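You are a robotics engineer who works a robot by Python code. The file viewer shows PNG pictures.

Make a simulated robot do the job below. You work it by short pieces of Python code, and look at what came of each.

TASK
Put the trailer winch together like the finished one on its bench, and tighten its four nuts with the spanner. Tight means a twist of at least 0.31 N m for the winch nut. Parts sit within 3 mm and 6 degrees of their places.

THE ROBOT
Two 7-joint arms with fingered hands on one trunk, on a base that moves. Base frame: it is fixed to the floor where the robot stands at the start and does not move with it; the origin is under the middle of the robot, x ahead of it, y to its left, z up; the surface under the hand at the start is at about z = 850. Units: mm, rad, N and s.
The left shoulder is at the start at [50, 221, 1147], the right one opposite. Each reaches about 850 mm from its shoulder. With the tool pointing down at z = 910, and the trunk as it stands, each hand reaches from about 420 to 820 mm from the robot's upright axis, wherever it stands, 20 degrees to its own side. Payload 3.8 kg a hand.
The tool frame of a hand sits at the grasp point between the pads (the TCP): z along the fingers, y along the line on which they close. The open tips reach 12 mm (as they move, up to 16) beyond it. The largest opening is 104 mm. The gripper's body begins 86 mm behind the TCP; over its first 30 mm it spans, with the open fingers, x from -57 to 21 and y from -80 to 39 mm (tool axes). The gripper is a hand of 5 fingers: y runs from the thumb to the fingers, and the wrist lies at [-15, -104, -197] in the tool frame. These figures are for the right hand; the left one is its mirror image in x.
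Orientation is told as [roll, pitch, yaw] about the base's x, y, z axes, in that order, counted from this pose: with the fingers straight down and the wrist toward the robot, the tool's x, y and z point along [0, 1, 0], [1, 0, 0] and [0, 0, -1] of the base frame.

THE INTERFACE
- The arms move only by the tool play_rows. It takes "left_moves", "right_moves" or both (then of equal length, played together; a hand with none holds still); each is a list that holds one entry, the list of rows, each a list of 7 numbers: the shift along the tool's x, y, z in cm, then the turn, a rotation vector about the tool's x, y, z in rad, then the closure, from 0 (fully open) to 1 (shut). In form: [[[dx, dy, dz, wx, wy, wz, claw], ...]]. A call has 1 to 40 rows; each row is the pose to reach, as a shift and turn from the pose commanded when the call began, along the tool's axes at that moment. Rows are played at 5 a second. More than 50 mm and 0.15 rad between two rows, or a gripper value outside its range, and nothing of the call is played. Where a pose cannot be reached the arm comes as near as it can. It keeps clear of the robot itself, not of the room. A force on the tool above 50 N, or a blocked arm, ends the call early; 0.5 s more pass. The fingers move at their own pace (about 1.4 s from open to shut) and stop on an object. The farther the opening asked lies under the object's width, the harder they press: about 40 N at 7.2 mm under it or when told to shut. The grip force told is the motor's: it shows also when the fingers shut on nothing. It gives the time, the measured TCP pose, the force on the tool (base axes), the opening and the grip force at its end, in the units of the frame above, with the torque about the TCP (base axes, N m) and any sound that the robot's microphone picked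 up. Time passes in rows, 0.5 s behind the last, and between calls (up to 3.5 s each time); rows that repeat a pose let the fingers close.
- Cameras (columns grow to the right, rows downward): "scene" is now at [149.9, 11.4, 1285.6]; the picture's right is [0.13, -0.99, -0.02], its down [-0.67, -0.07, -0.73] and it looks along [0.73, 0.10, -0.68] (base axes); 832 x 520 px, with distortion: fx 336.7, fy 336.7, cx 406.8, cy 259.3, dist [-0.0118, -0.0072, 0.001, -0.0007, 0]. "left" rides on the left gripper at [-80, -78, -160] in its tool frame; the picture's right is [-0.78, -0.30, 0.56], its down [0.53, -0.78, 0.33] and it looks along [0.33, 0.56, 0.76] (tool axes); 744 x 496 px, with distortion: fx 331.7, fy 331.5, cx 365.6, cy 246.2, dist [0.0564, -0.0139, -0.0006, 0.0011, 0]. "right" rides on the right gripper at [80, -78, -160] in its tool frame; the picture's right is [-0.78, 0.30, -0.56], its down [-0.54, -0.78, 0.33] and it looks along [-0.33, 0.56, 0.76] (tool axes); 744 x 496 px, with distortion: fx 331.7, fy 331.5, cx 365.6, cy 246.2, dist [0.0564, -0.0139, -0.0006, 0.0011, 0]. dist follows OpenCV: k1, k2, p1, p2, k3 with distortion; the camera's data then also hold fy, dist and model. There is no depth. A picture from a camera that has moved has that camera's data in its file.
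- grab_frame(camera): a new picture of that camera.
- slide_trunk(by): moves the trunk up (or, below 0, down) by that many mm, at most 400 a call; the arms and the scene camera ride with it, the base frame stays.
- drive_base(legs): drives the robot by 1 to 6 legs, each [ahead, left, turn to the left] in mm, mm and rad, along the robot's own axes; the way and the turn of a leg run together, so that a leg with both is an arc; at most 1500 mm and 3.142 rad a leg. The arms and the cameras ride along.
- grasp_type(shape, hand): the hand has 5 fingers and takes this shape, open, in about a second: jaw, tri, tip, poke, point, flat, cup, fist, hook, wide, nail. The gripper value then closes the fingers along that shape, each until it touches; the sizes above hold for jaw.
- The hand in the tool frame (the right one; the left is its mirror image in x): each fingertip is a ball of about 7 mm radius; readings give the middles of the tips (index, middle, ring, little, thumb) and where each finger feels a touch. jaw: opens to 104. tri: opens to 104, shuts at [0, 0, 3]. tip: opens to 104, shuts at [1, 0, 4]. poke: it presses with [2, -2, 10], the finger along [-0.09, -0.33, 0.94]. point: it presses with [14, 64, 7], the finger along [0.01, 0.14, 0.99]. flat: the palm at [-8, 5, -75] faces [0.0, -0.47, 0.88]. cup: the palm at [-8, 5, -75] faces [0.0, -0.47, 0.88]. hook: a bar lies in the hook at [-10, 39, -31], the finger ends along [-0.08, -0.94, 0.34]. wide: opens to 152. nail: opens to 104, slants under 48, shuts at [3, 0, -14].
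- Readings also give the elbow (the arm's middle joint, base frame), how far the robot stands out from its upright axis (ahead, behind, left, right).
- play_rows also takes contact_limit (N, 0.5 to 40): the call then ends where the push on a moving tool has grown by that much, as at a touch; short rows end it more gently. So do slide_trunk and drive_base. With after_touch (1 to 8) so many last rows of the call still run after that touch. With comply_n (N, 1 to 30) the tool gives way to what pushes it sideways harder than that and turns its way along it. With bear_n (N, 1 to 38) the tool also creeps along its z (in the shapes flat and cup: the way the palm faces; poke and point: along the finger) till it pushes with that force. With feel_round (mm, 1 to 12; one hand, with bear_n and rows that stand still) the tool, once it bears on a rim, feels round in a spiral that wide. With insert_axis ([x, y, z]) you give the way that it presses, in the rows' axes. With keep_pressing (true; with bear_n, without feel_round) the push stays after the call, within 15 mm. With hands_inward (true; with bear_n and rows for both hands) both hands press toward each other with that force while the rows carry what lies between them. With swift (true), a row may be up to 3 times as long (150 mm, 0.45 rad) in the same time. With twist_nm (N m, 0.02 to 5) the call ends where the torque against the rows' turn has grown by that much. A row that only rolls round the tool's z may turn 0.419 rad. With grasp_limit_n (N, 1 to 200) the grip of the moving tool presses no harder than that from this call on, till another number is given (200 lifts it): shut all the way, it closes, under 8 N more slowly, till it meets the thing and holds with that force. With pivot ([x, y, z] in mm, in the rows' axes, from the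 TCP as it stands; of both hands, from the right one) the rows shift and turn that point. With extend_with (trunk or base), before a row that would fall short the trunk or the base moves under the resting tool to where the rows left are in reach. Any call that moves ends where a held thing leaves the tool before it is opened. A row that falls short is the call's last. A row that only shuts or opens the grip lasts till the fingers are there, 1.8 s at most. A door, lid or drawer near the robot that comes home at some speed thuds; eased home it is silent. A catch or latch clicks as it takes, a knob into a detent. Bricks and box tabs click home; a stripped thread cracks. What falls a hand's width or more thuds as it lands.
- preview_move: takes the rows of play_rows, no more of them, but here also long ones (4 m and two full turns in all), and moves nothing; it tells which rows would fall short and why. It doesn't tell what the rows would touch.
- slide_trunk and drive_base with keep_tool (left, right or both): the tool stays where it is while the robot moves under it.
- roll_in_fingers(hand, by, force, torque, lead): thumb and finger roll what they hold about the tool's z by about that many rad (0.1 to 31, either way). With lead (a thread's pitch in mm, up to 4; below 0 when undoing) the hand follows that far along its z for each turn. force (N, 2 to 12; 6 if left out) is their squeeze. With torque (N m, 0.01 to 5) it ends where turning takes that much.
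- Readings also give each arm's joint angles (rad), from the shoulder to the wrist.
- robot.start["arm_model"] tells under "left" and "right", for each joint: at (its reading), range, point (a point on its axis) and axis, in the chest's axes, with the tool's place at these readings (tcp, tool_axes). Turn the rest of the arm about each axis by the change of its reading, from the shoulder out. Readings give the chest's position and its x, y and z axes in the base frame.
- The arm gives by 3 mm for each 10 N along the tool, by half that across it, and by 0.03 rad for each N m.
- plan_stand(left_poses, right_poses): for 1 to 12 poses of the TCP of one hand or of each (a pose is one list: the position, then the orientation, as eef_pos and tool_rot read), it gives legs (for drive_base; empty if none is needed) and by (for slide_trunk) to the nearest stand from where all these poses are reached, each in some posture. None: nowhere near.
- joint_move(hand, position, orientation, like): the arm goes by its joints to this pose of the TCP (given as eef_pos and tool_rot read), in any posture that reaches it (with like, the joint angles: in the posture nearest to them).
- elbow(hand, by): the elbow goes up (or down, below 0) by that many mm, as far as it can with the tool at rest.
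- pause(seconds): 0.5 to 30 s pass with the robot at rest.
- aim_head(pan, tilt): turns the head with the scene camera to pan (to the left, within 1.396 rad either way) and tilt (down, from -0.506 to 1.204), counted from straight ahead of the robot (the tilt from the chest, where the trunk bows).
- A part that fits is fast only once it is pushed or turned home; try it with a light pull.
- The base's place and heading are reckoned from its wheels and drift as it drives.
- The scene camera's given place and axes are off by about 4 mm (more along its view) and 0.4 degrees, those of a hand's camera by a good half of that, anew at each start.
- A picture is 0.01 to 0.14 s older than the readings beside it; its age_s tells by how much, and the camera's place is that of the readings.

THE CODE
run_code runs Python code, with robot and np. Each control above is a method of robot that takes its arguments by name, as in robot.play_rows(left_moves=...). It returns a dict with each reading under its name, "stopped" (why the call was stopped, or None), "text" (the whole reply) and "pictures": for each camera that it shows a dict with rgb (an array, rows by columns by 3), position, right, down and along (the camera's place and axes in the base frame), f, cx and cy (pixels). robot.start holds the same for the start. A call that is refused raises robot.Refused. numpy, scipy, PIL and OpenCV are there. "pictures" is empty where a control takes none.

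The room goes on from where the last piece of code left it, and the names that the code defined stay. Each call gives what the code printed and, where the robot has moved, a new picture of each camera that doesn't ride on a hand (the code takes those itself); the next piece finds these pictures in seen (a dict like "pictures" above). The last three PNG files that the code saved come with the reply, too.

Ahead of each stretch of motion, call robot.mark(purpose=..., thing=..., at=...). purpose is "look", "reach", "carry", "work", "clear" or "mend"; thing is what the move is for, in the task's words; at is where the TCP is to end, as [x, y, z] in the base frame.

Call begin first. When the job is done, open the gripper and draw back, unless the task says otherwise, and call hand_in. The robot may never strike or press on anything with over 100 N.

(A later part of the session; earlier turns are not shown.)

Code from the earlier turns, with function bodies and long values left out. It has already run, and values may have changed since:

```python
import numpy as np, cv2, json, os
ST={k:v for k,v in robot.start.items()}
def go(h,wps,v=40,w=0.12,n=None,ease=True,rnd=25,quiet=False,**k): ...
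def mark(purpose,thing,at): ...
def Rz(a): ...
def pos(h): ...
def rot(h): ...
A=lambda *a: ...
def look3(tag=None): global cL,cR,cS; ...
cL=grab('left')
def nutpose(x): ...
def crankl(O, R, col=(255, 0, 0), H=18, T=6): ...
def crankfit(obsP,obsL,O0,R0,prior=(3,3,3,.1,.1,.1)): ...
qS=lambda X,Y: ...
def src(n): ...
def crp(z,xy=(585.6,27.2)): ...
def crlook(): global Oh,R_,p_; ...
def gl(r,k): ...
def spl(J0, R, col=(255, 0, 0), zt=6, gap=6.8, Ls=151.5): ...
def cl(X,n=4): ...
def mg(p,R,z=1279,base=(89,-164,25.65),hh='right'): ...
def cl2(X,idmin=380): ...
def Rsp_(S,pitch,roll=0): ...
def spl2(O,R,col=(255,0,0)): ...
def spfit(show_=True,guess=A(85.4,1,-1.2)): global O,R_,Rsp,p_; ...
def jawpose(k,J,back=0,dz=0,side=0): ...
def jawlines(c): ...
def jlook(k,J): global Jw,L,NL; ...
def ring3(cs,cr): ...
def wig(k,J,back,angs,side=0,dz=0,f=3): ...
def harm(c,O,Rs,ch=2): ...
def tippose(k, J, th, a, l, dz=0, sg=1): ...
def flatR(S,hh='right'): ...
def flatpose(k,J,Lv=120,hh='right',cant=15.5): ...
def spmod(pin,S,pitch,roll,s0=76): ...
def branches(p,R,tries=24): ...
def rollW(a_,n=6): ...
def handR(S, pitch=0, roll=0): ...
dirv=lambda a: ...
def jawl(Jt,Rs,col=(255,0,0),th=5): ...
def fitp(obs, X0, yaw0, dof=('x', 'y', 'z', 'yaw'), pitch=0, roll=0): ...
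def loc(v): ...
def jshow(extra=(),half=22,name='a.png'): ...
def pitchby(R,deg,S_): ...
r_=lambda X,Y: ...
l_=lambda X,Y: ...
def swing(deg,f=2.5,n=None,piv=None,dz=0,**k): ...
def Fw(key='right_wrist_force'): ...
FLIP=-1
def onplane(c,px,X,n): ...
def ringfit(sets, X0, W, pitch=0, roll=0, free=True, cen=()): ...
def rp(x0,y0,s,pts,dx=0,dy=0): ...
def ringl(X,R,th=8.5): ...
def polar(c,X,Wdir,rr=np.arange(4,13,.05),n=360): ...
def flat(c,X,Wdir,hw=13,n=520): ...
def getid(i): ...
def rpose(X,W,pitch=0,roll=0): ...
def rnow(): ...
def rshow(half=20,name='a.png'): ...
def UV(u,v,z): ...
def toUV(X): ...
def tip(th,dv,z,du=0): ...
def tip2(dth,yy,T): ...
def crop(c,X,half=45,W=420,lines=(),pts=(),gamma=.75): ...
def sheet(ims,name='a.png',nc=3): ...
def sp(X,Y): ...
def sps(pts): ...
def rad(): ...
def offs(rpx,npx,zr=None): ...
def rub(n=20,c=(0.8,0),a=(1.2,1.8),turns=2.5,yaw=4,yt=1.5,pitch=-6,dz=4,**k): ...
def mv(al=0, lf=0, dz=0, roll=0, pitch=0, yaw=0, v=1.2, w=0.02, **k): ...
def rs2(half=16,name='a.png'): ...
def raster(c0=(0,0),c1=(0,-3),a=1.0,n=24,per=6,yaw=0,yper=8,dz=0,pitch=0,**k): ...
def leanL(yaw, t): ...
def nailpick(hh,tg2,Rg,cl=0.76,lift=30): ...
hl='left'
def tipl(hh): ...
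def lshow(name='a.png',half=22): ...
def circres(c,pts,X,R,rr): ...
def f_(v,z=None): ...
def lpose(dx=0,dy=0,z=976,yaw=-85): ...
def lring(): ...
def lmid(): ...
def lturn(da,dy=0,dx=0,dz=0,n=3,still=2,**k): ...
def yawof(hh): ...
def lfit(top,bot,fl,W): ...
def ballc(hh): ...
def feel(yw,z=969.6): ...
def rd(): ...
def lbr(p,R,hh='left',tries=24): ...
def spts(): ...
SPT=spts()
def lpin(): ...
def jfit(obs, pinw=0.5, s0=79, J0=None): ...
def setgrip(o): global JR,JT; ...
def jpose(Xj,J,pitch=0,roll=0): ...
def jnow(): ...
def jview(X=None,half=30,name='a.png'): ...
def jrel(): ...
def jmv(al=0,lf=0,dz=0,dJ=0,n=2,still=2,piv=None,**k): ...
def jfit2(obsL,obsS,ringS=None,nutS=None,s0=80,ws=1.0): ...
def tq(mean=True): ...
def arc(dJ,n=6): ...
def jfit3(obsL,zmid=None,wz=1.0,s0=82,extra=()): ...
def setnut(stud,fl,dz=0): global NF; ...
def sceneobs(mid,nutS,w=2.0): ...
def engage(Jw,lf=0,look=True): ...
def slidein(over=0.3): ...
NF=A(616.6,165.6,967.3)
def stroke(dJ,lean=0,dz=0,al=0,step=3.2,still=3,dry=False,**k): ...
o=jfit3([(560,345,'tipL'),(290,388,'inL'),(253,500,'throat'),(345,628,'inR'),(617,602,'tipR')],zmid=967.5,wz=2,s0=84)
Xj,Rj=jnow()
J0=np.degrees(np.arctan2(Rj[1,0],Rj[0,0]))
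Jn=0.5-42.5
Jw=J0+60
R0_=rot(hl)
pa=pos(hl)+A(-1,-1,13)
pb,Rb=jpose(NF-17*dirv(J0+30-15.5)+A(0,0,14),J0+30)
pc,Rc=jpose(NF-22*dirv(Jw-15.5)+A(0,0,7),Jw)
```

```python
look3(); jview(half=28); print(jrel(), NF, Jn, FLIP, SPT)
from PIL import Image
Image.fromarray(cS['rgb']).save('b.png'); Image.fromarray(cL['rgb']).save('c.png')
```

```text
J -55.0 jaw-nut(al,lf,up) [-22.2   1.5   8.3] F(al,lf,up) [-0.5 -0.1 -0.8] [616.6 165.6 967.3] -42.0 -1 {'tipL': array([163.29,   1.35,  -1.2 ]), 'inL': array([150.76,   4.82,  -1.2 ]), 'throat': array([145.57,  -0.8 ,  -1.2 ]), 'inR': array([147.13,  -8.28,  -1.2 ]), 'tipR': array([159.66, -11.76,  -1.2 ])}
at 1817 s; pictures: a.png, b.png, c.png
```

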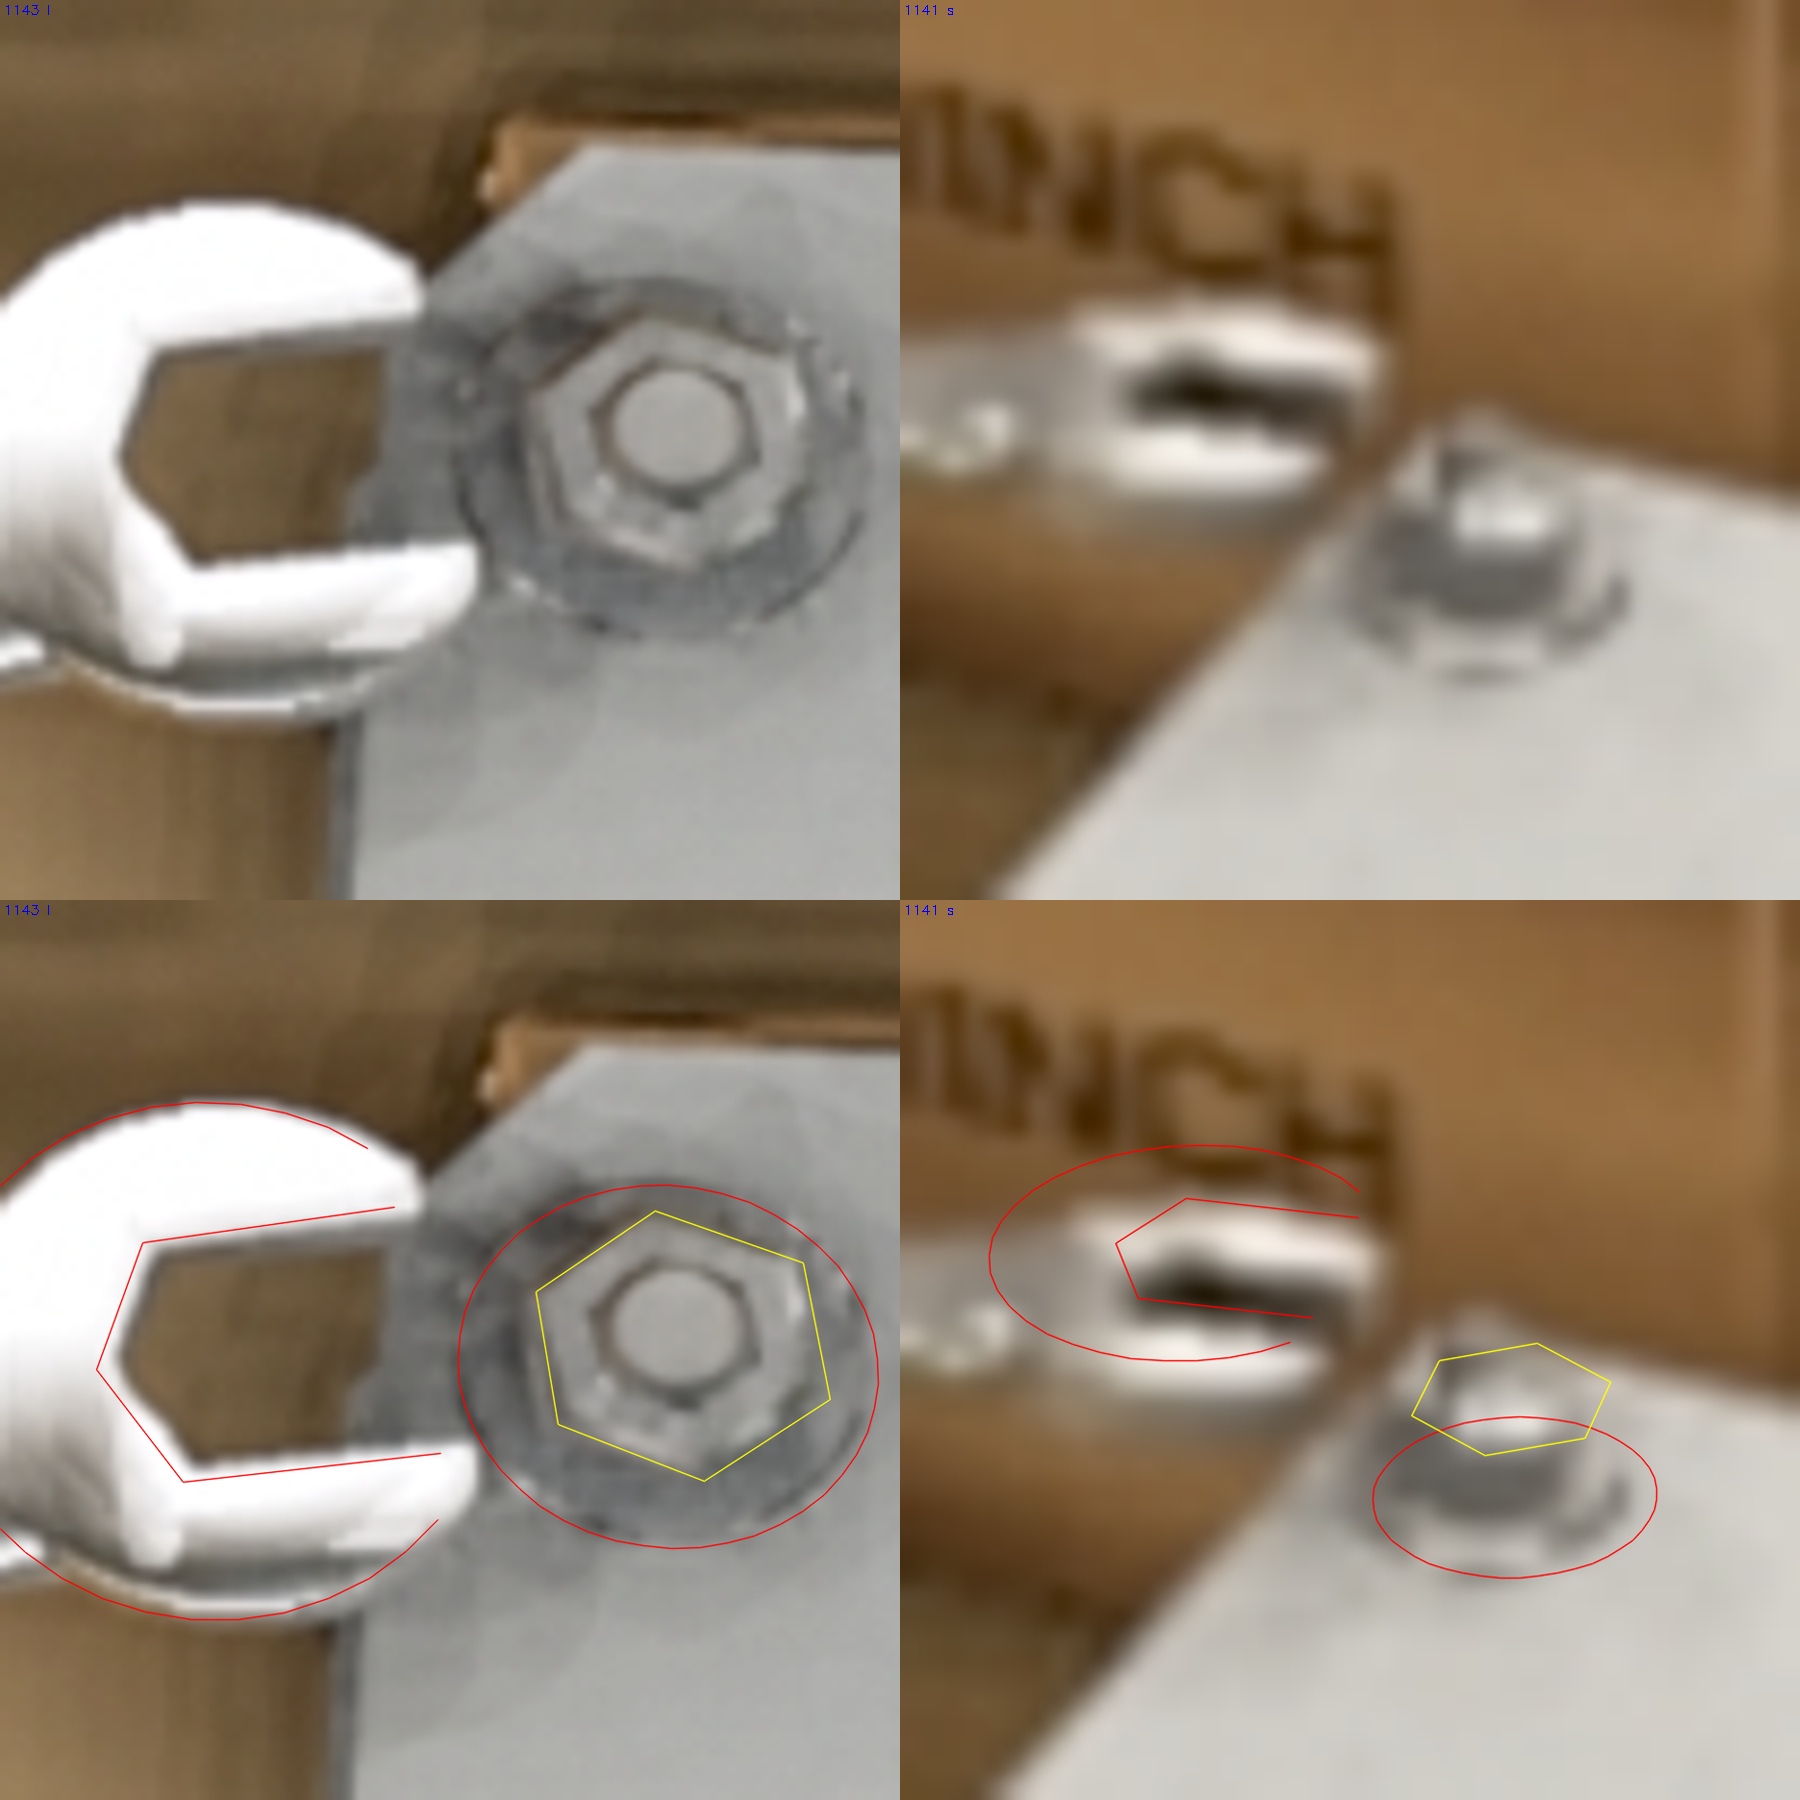

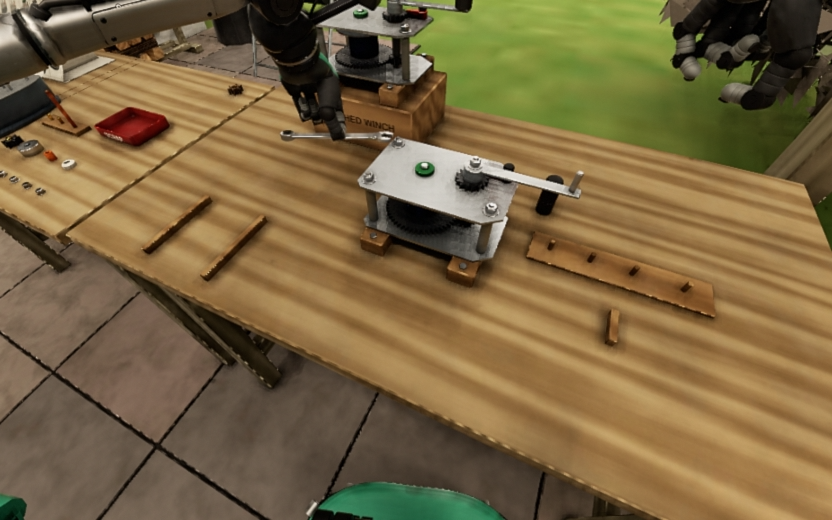

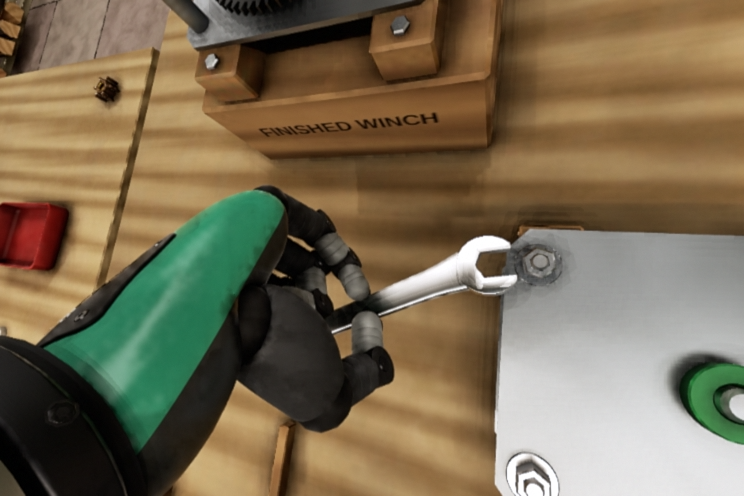

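```python
setnut((675,428),(662,457))
obs=[(418,315,'tipL'),(152,348,'inL'),(116,457,'throat'),(192,570,'inR'),(472,545,'tipR')]
o=jfit3(obs,extra=sceneobs((1235,395),(1488,490)),s0=85)
o2=jfit3(obs,s0=85)
print(lpin(),pos(hl),NF)
```

```text
nut [616.98 166.16 973.3 ] [616.94 165.7  963.  ]
scene off [-1.02 -0.23]
J -55.7 pitch -3.7 roll -5.3 s 84.5 jaw centre [611.3 186.2 972. ] res [-0.7 -0.5  1.5 -0.7  0.3  0.7  1.2  0.3 -1.7  0.2 -0.8 -0.2 -0.1  0.   0.1 -0.8  0. ]
J -55.9 pitch -1.4 roll -6.5 s 84.7 jaw centre [610.8 186.  975.2] res [-0.4 -0.9  1.3 -0.9 -0.2  0.8  0.8  0.6 -1.5  0.4 -0.  -0.1  0.2 -1.   0. ]
[575.05 244.04 976.32] [573.41 244.31 966.5 ] [616.96 165.93 967.3 ]
at 1817 s; pictures: none, as the robot has not moved
```

```python
setgrip(o)
p_,R_=jpose(NF,-56.5); print(p_, R_.round(2))
r=engage(-56.5)
look3(); jview(half=22)
```

```text
[581.01 224.7  957.51] [[-0.63  0.78 -0.  ]
 [ 0.75  0.6  -0.27]
 [-0.21 -0.17 -0.96]]
None J -56.4 jaw-nut(al,lf,up) [-11.9  -0.5   2. ] F(al,lf,up) [ 0.5 -0.9 -0.8]
at 1819 s; pictures: scene, a.png
```

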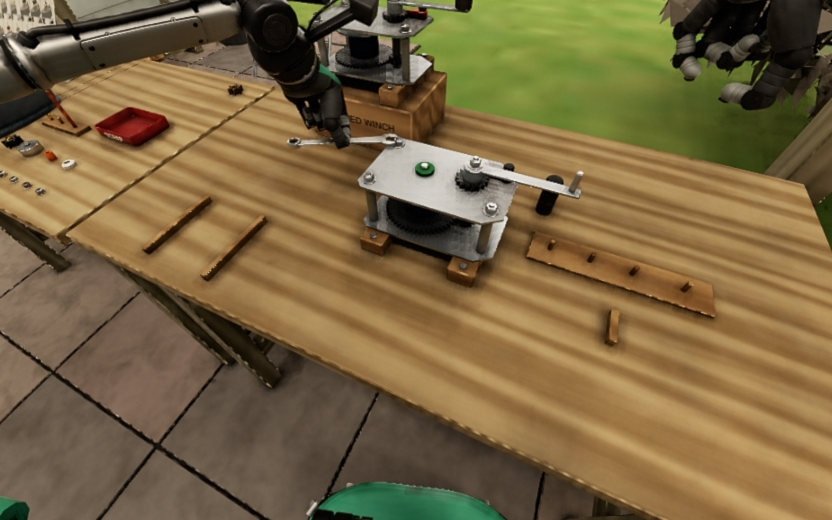

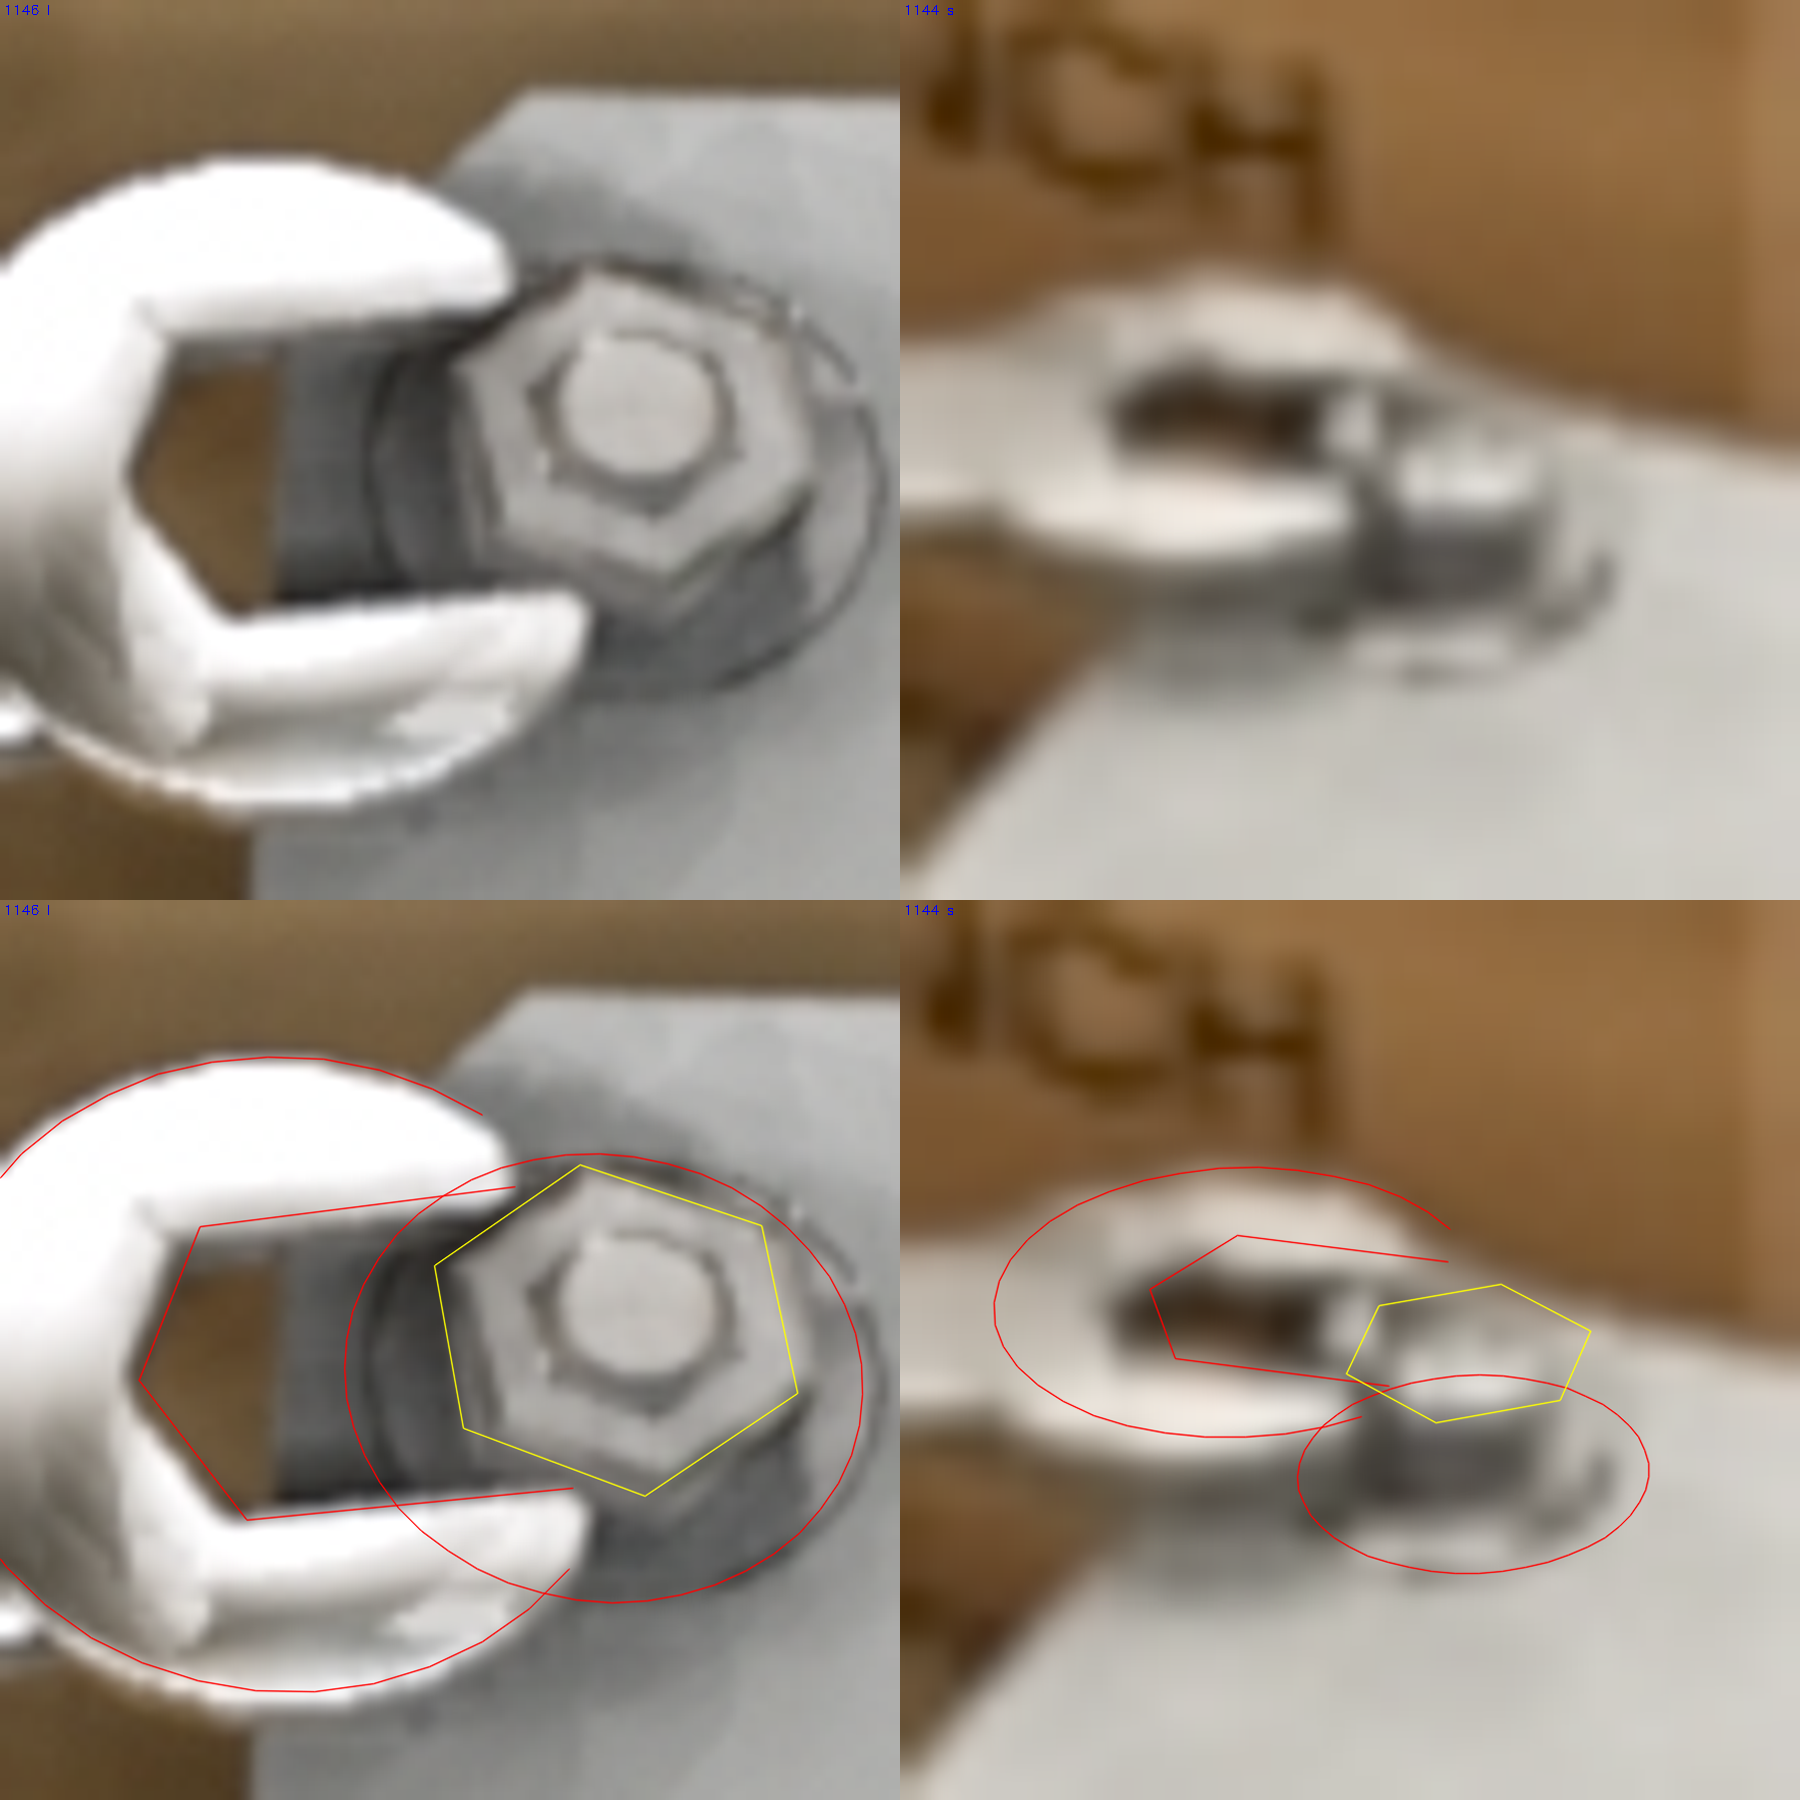

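```python
r=jmv(0.3,0.7,-1.2,n=1,still=0,contact_limit=2.8)
r=jmv(12.5,0,-0.5,n=10,still=0,contact_limit=2.8)
look3(); jview(half=22)
```

```text
J -56.4 jaw-nut(al,lf,up) [-12.2  -0.9  -0.6] F(al,lf,up) [ 0.9 -0.4 -1.4] mean None w 7.9 [-2.0, 4.9, -8.3] None [-2.8, -8.0, -7.3] 
J -56.6 jaw-nut(al,lf,up) [-3.2  0.2 -0.9] F(al,lf,up) [ 0.7 -0.2 -0.9] mean None w 7.9 [-0.7, 4.8, -8.0] None [-3.3, -8.4, -7.5] stopped in row 8 (left hand): the force on the tool changed by as much
at 1821 s; pictures: scene, a.png
```

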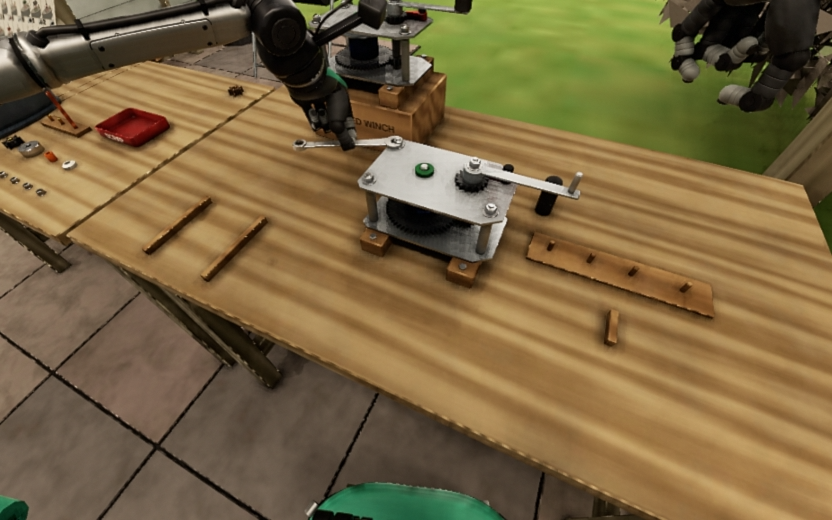

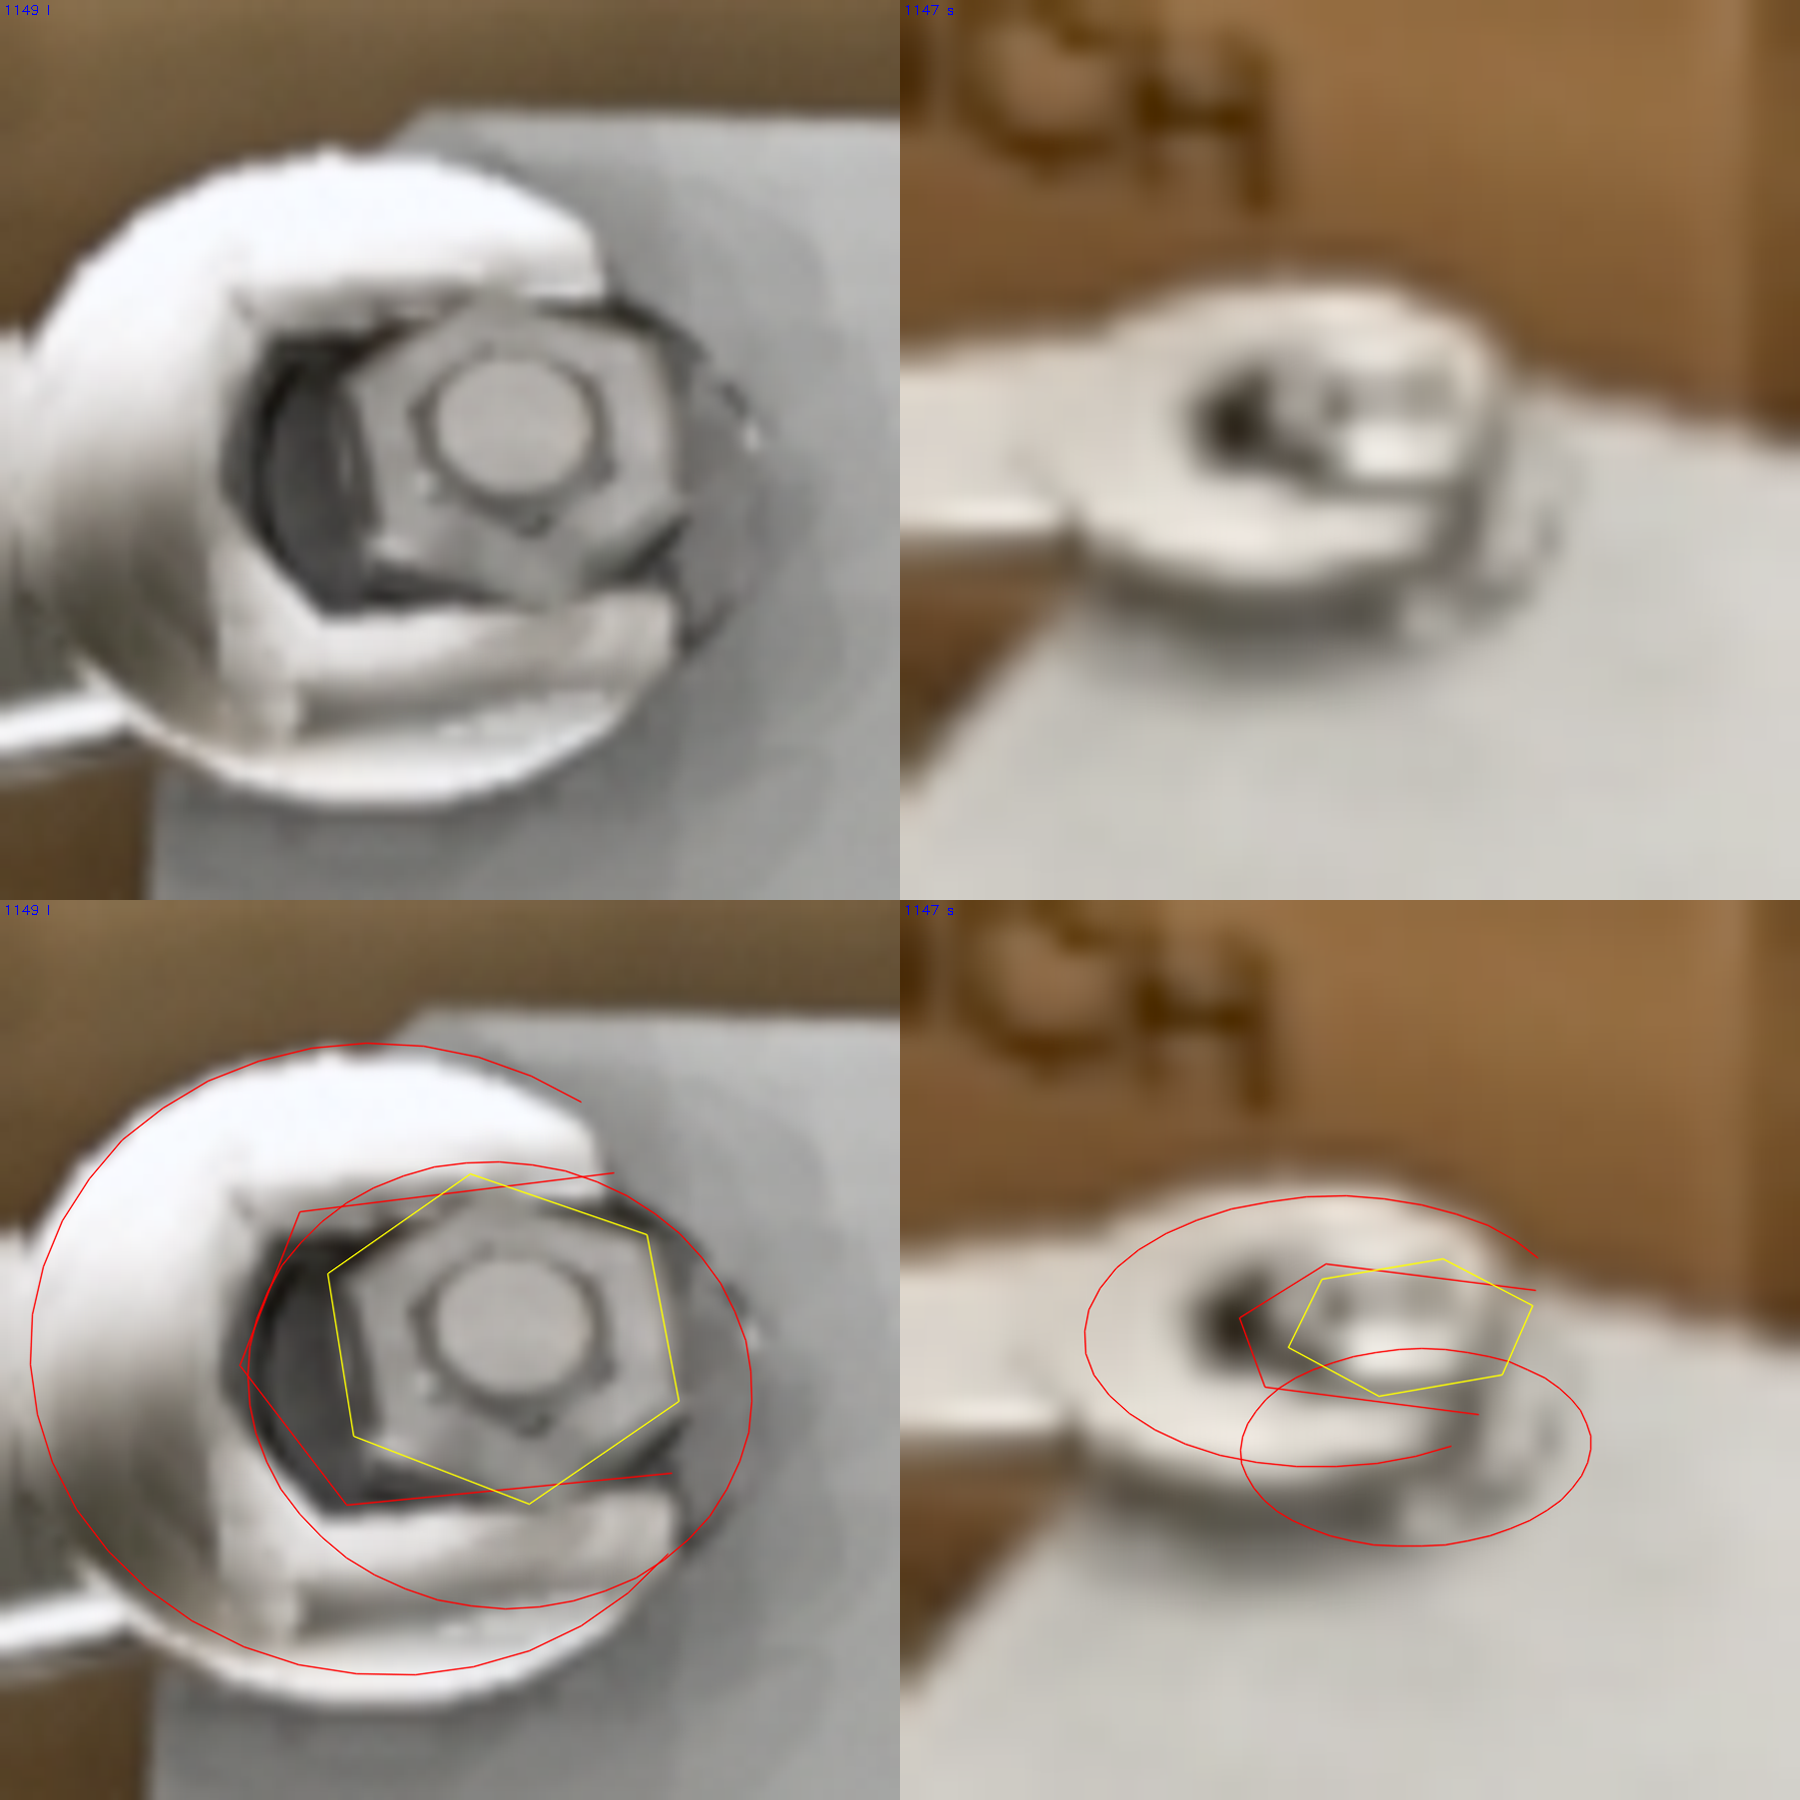

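```python
r=jmv(3.9,0,0,n=3,still=0,contact_limit=3.2)
look3(); jview(half=22)
for dJ_,ln in [(-60,0),(-65,0),(-70,0),(-65,5),(-65,-5),(-75,0)]:
    print(dJ_,ln,stroke(dJ_,lean=ln,dry=True))
```

```text
J -56.4 jaw-nut(al,lf,up) [-3.3  1.8  0.2] F(al,lf,up) [-1.5 -2.1 -0.6] mean None w 7.9 [-0.7, 5.1, -8.5] None [-2.4, -8.2, -7.5] 
-60 0 every row is in reach
-65 0 left : row 22, 23 (row 22: the arm is stretched; short by 4.0 mm and 0.035 rad; the last pose is in reach with the trunk moved by -50.0 mm)
-70 0 left : row 21, 22, 23, 24 (row 21: the arm is stretched; short by 3.0 mm and 0.035 rad; the last pose is in reach with the trunk moved by -100.0 mm)
-65 5 every row is in reach
-65 -5 left : row 20, 21, 22, 23 (row 20: the arm is stretched; short by 3.0 mm and 0.035 rad; the last pose is in reach with the trunk moved by -100.0 mm)
-75 0 left : row 22, 23, 24, 25, 26 (row 22: the arm is stretched; short by 6.0 mm and 0.07 rad; the last pose is in reach with the trunk moved by -150.0 mm)
at 1822 s; pictures: scene, a.png
```

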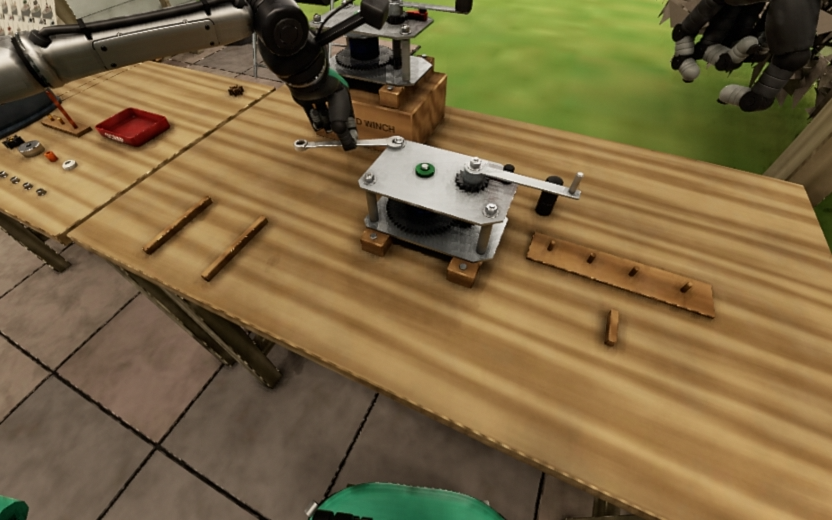

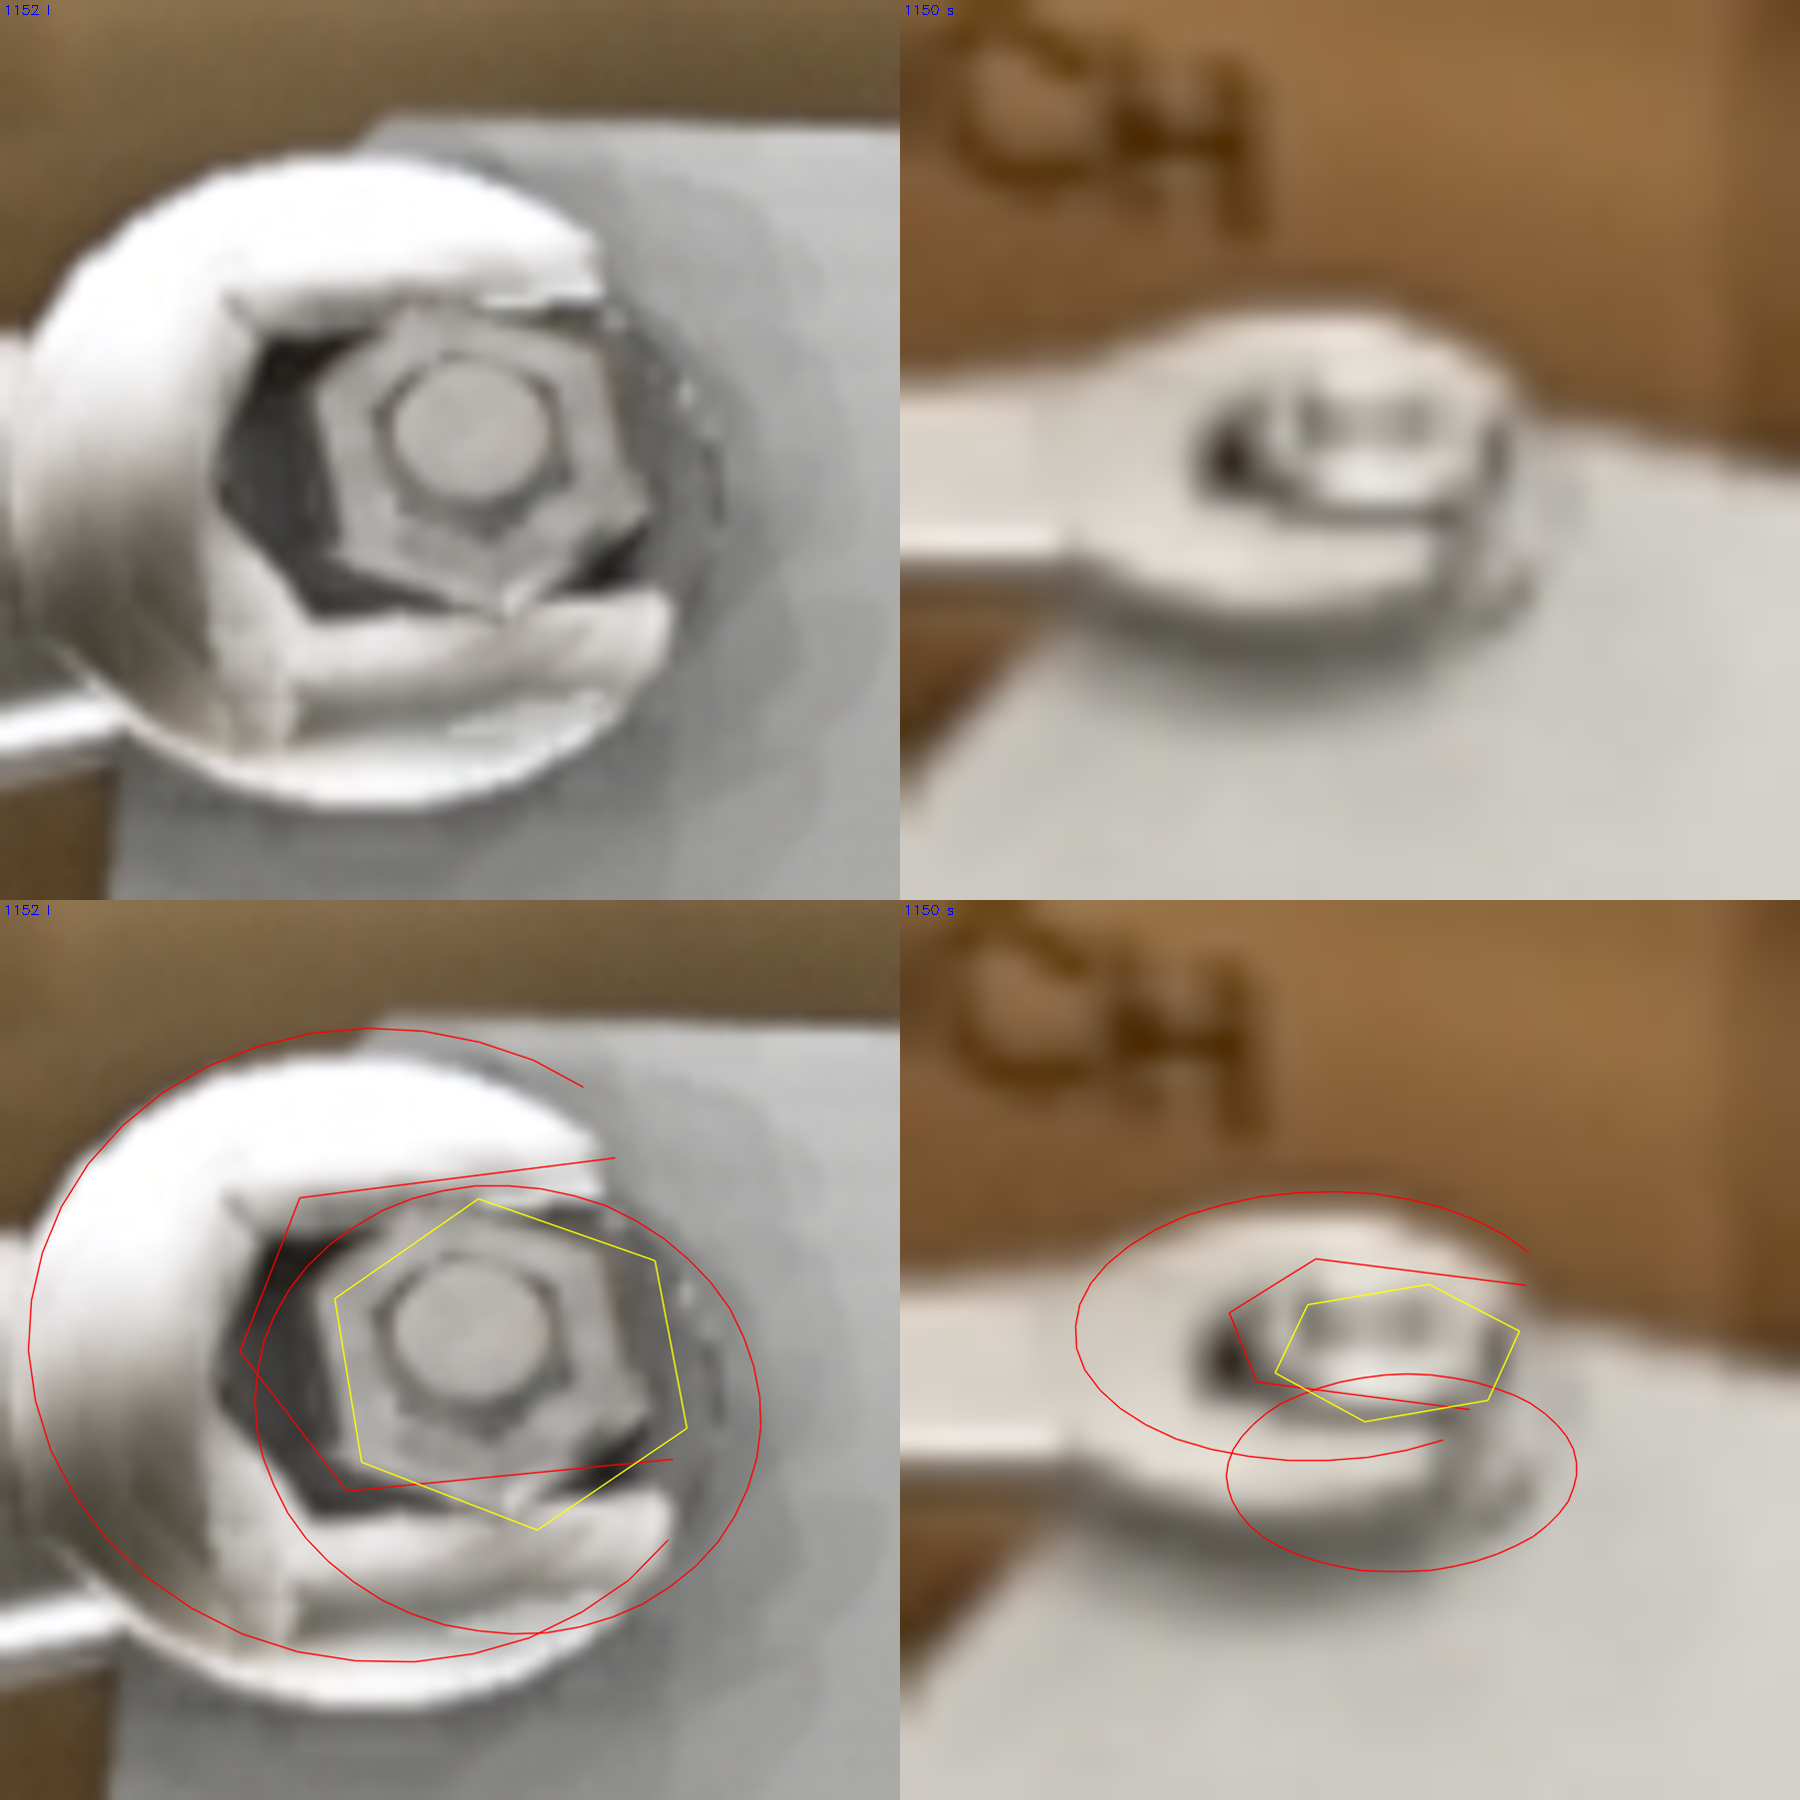

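```python
for dJ_,ln in [(-70,5),(-70,8),(-75,8),(-75,12),(-80,12),(-80,16)]:
    print(dJ_,ln,stroke(dJ_,lean=ln,dry=True))
print(toUV(lpin()), toUV(NF+Rz(np.radians(-75))@(lpin()-NF)))
```

```text
-70 5 left : row 24 (row 24: the arm is stretched; short by 3.0 mm and 0.035 rad; the last pose is in reach with the trunk moved by -50.0 mm)
-70 8 every row is in reach
-75 8 left : row 25, 26 (row 25: the arm is stretched; short by 3.0 mm and 0.035 rad; the last pose is in reach with the trunk moved by -50.0 mm)
-75 12 every row is in reach
-80 12 every row is in reach
-80 16 every row is in reach
[ 21.4 128.9 967.9] [105.  105.8 967.9]
at 1822 s; pictures: scene
```

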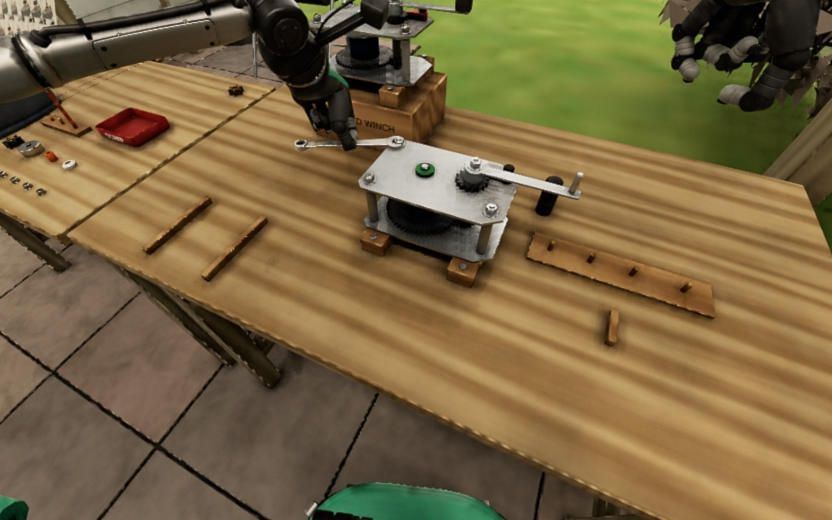

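```python
r=stroke(-70,lean=8,al=0.5,contact_limit=9)
look3(); jview(half=22)
```

```text
J -126.6 jaw-nut(al,lf,up) [ -2.2  -0.7 -11.7] F(al,lf,up) [ 0.6 -8.2  1.6] torque (0.536, 0.571) w 7.1 [-0.3, 4.5, -8.8] None [-3.6, -9.3, -7.7]
at 1828 s; pictures: scene, a.png
```

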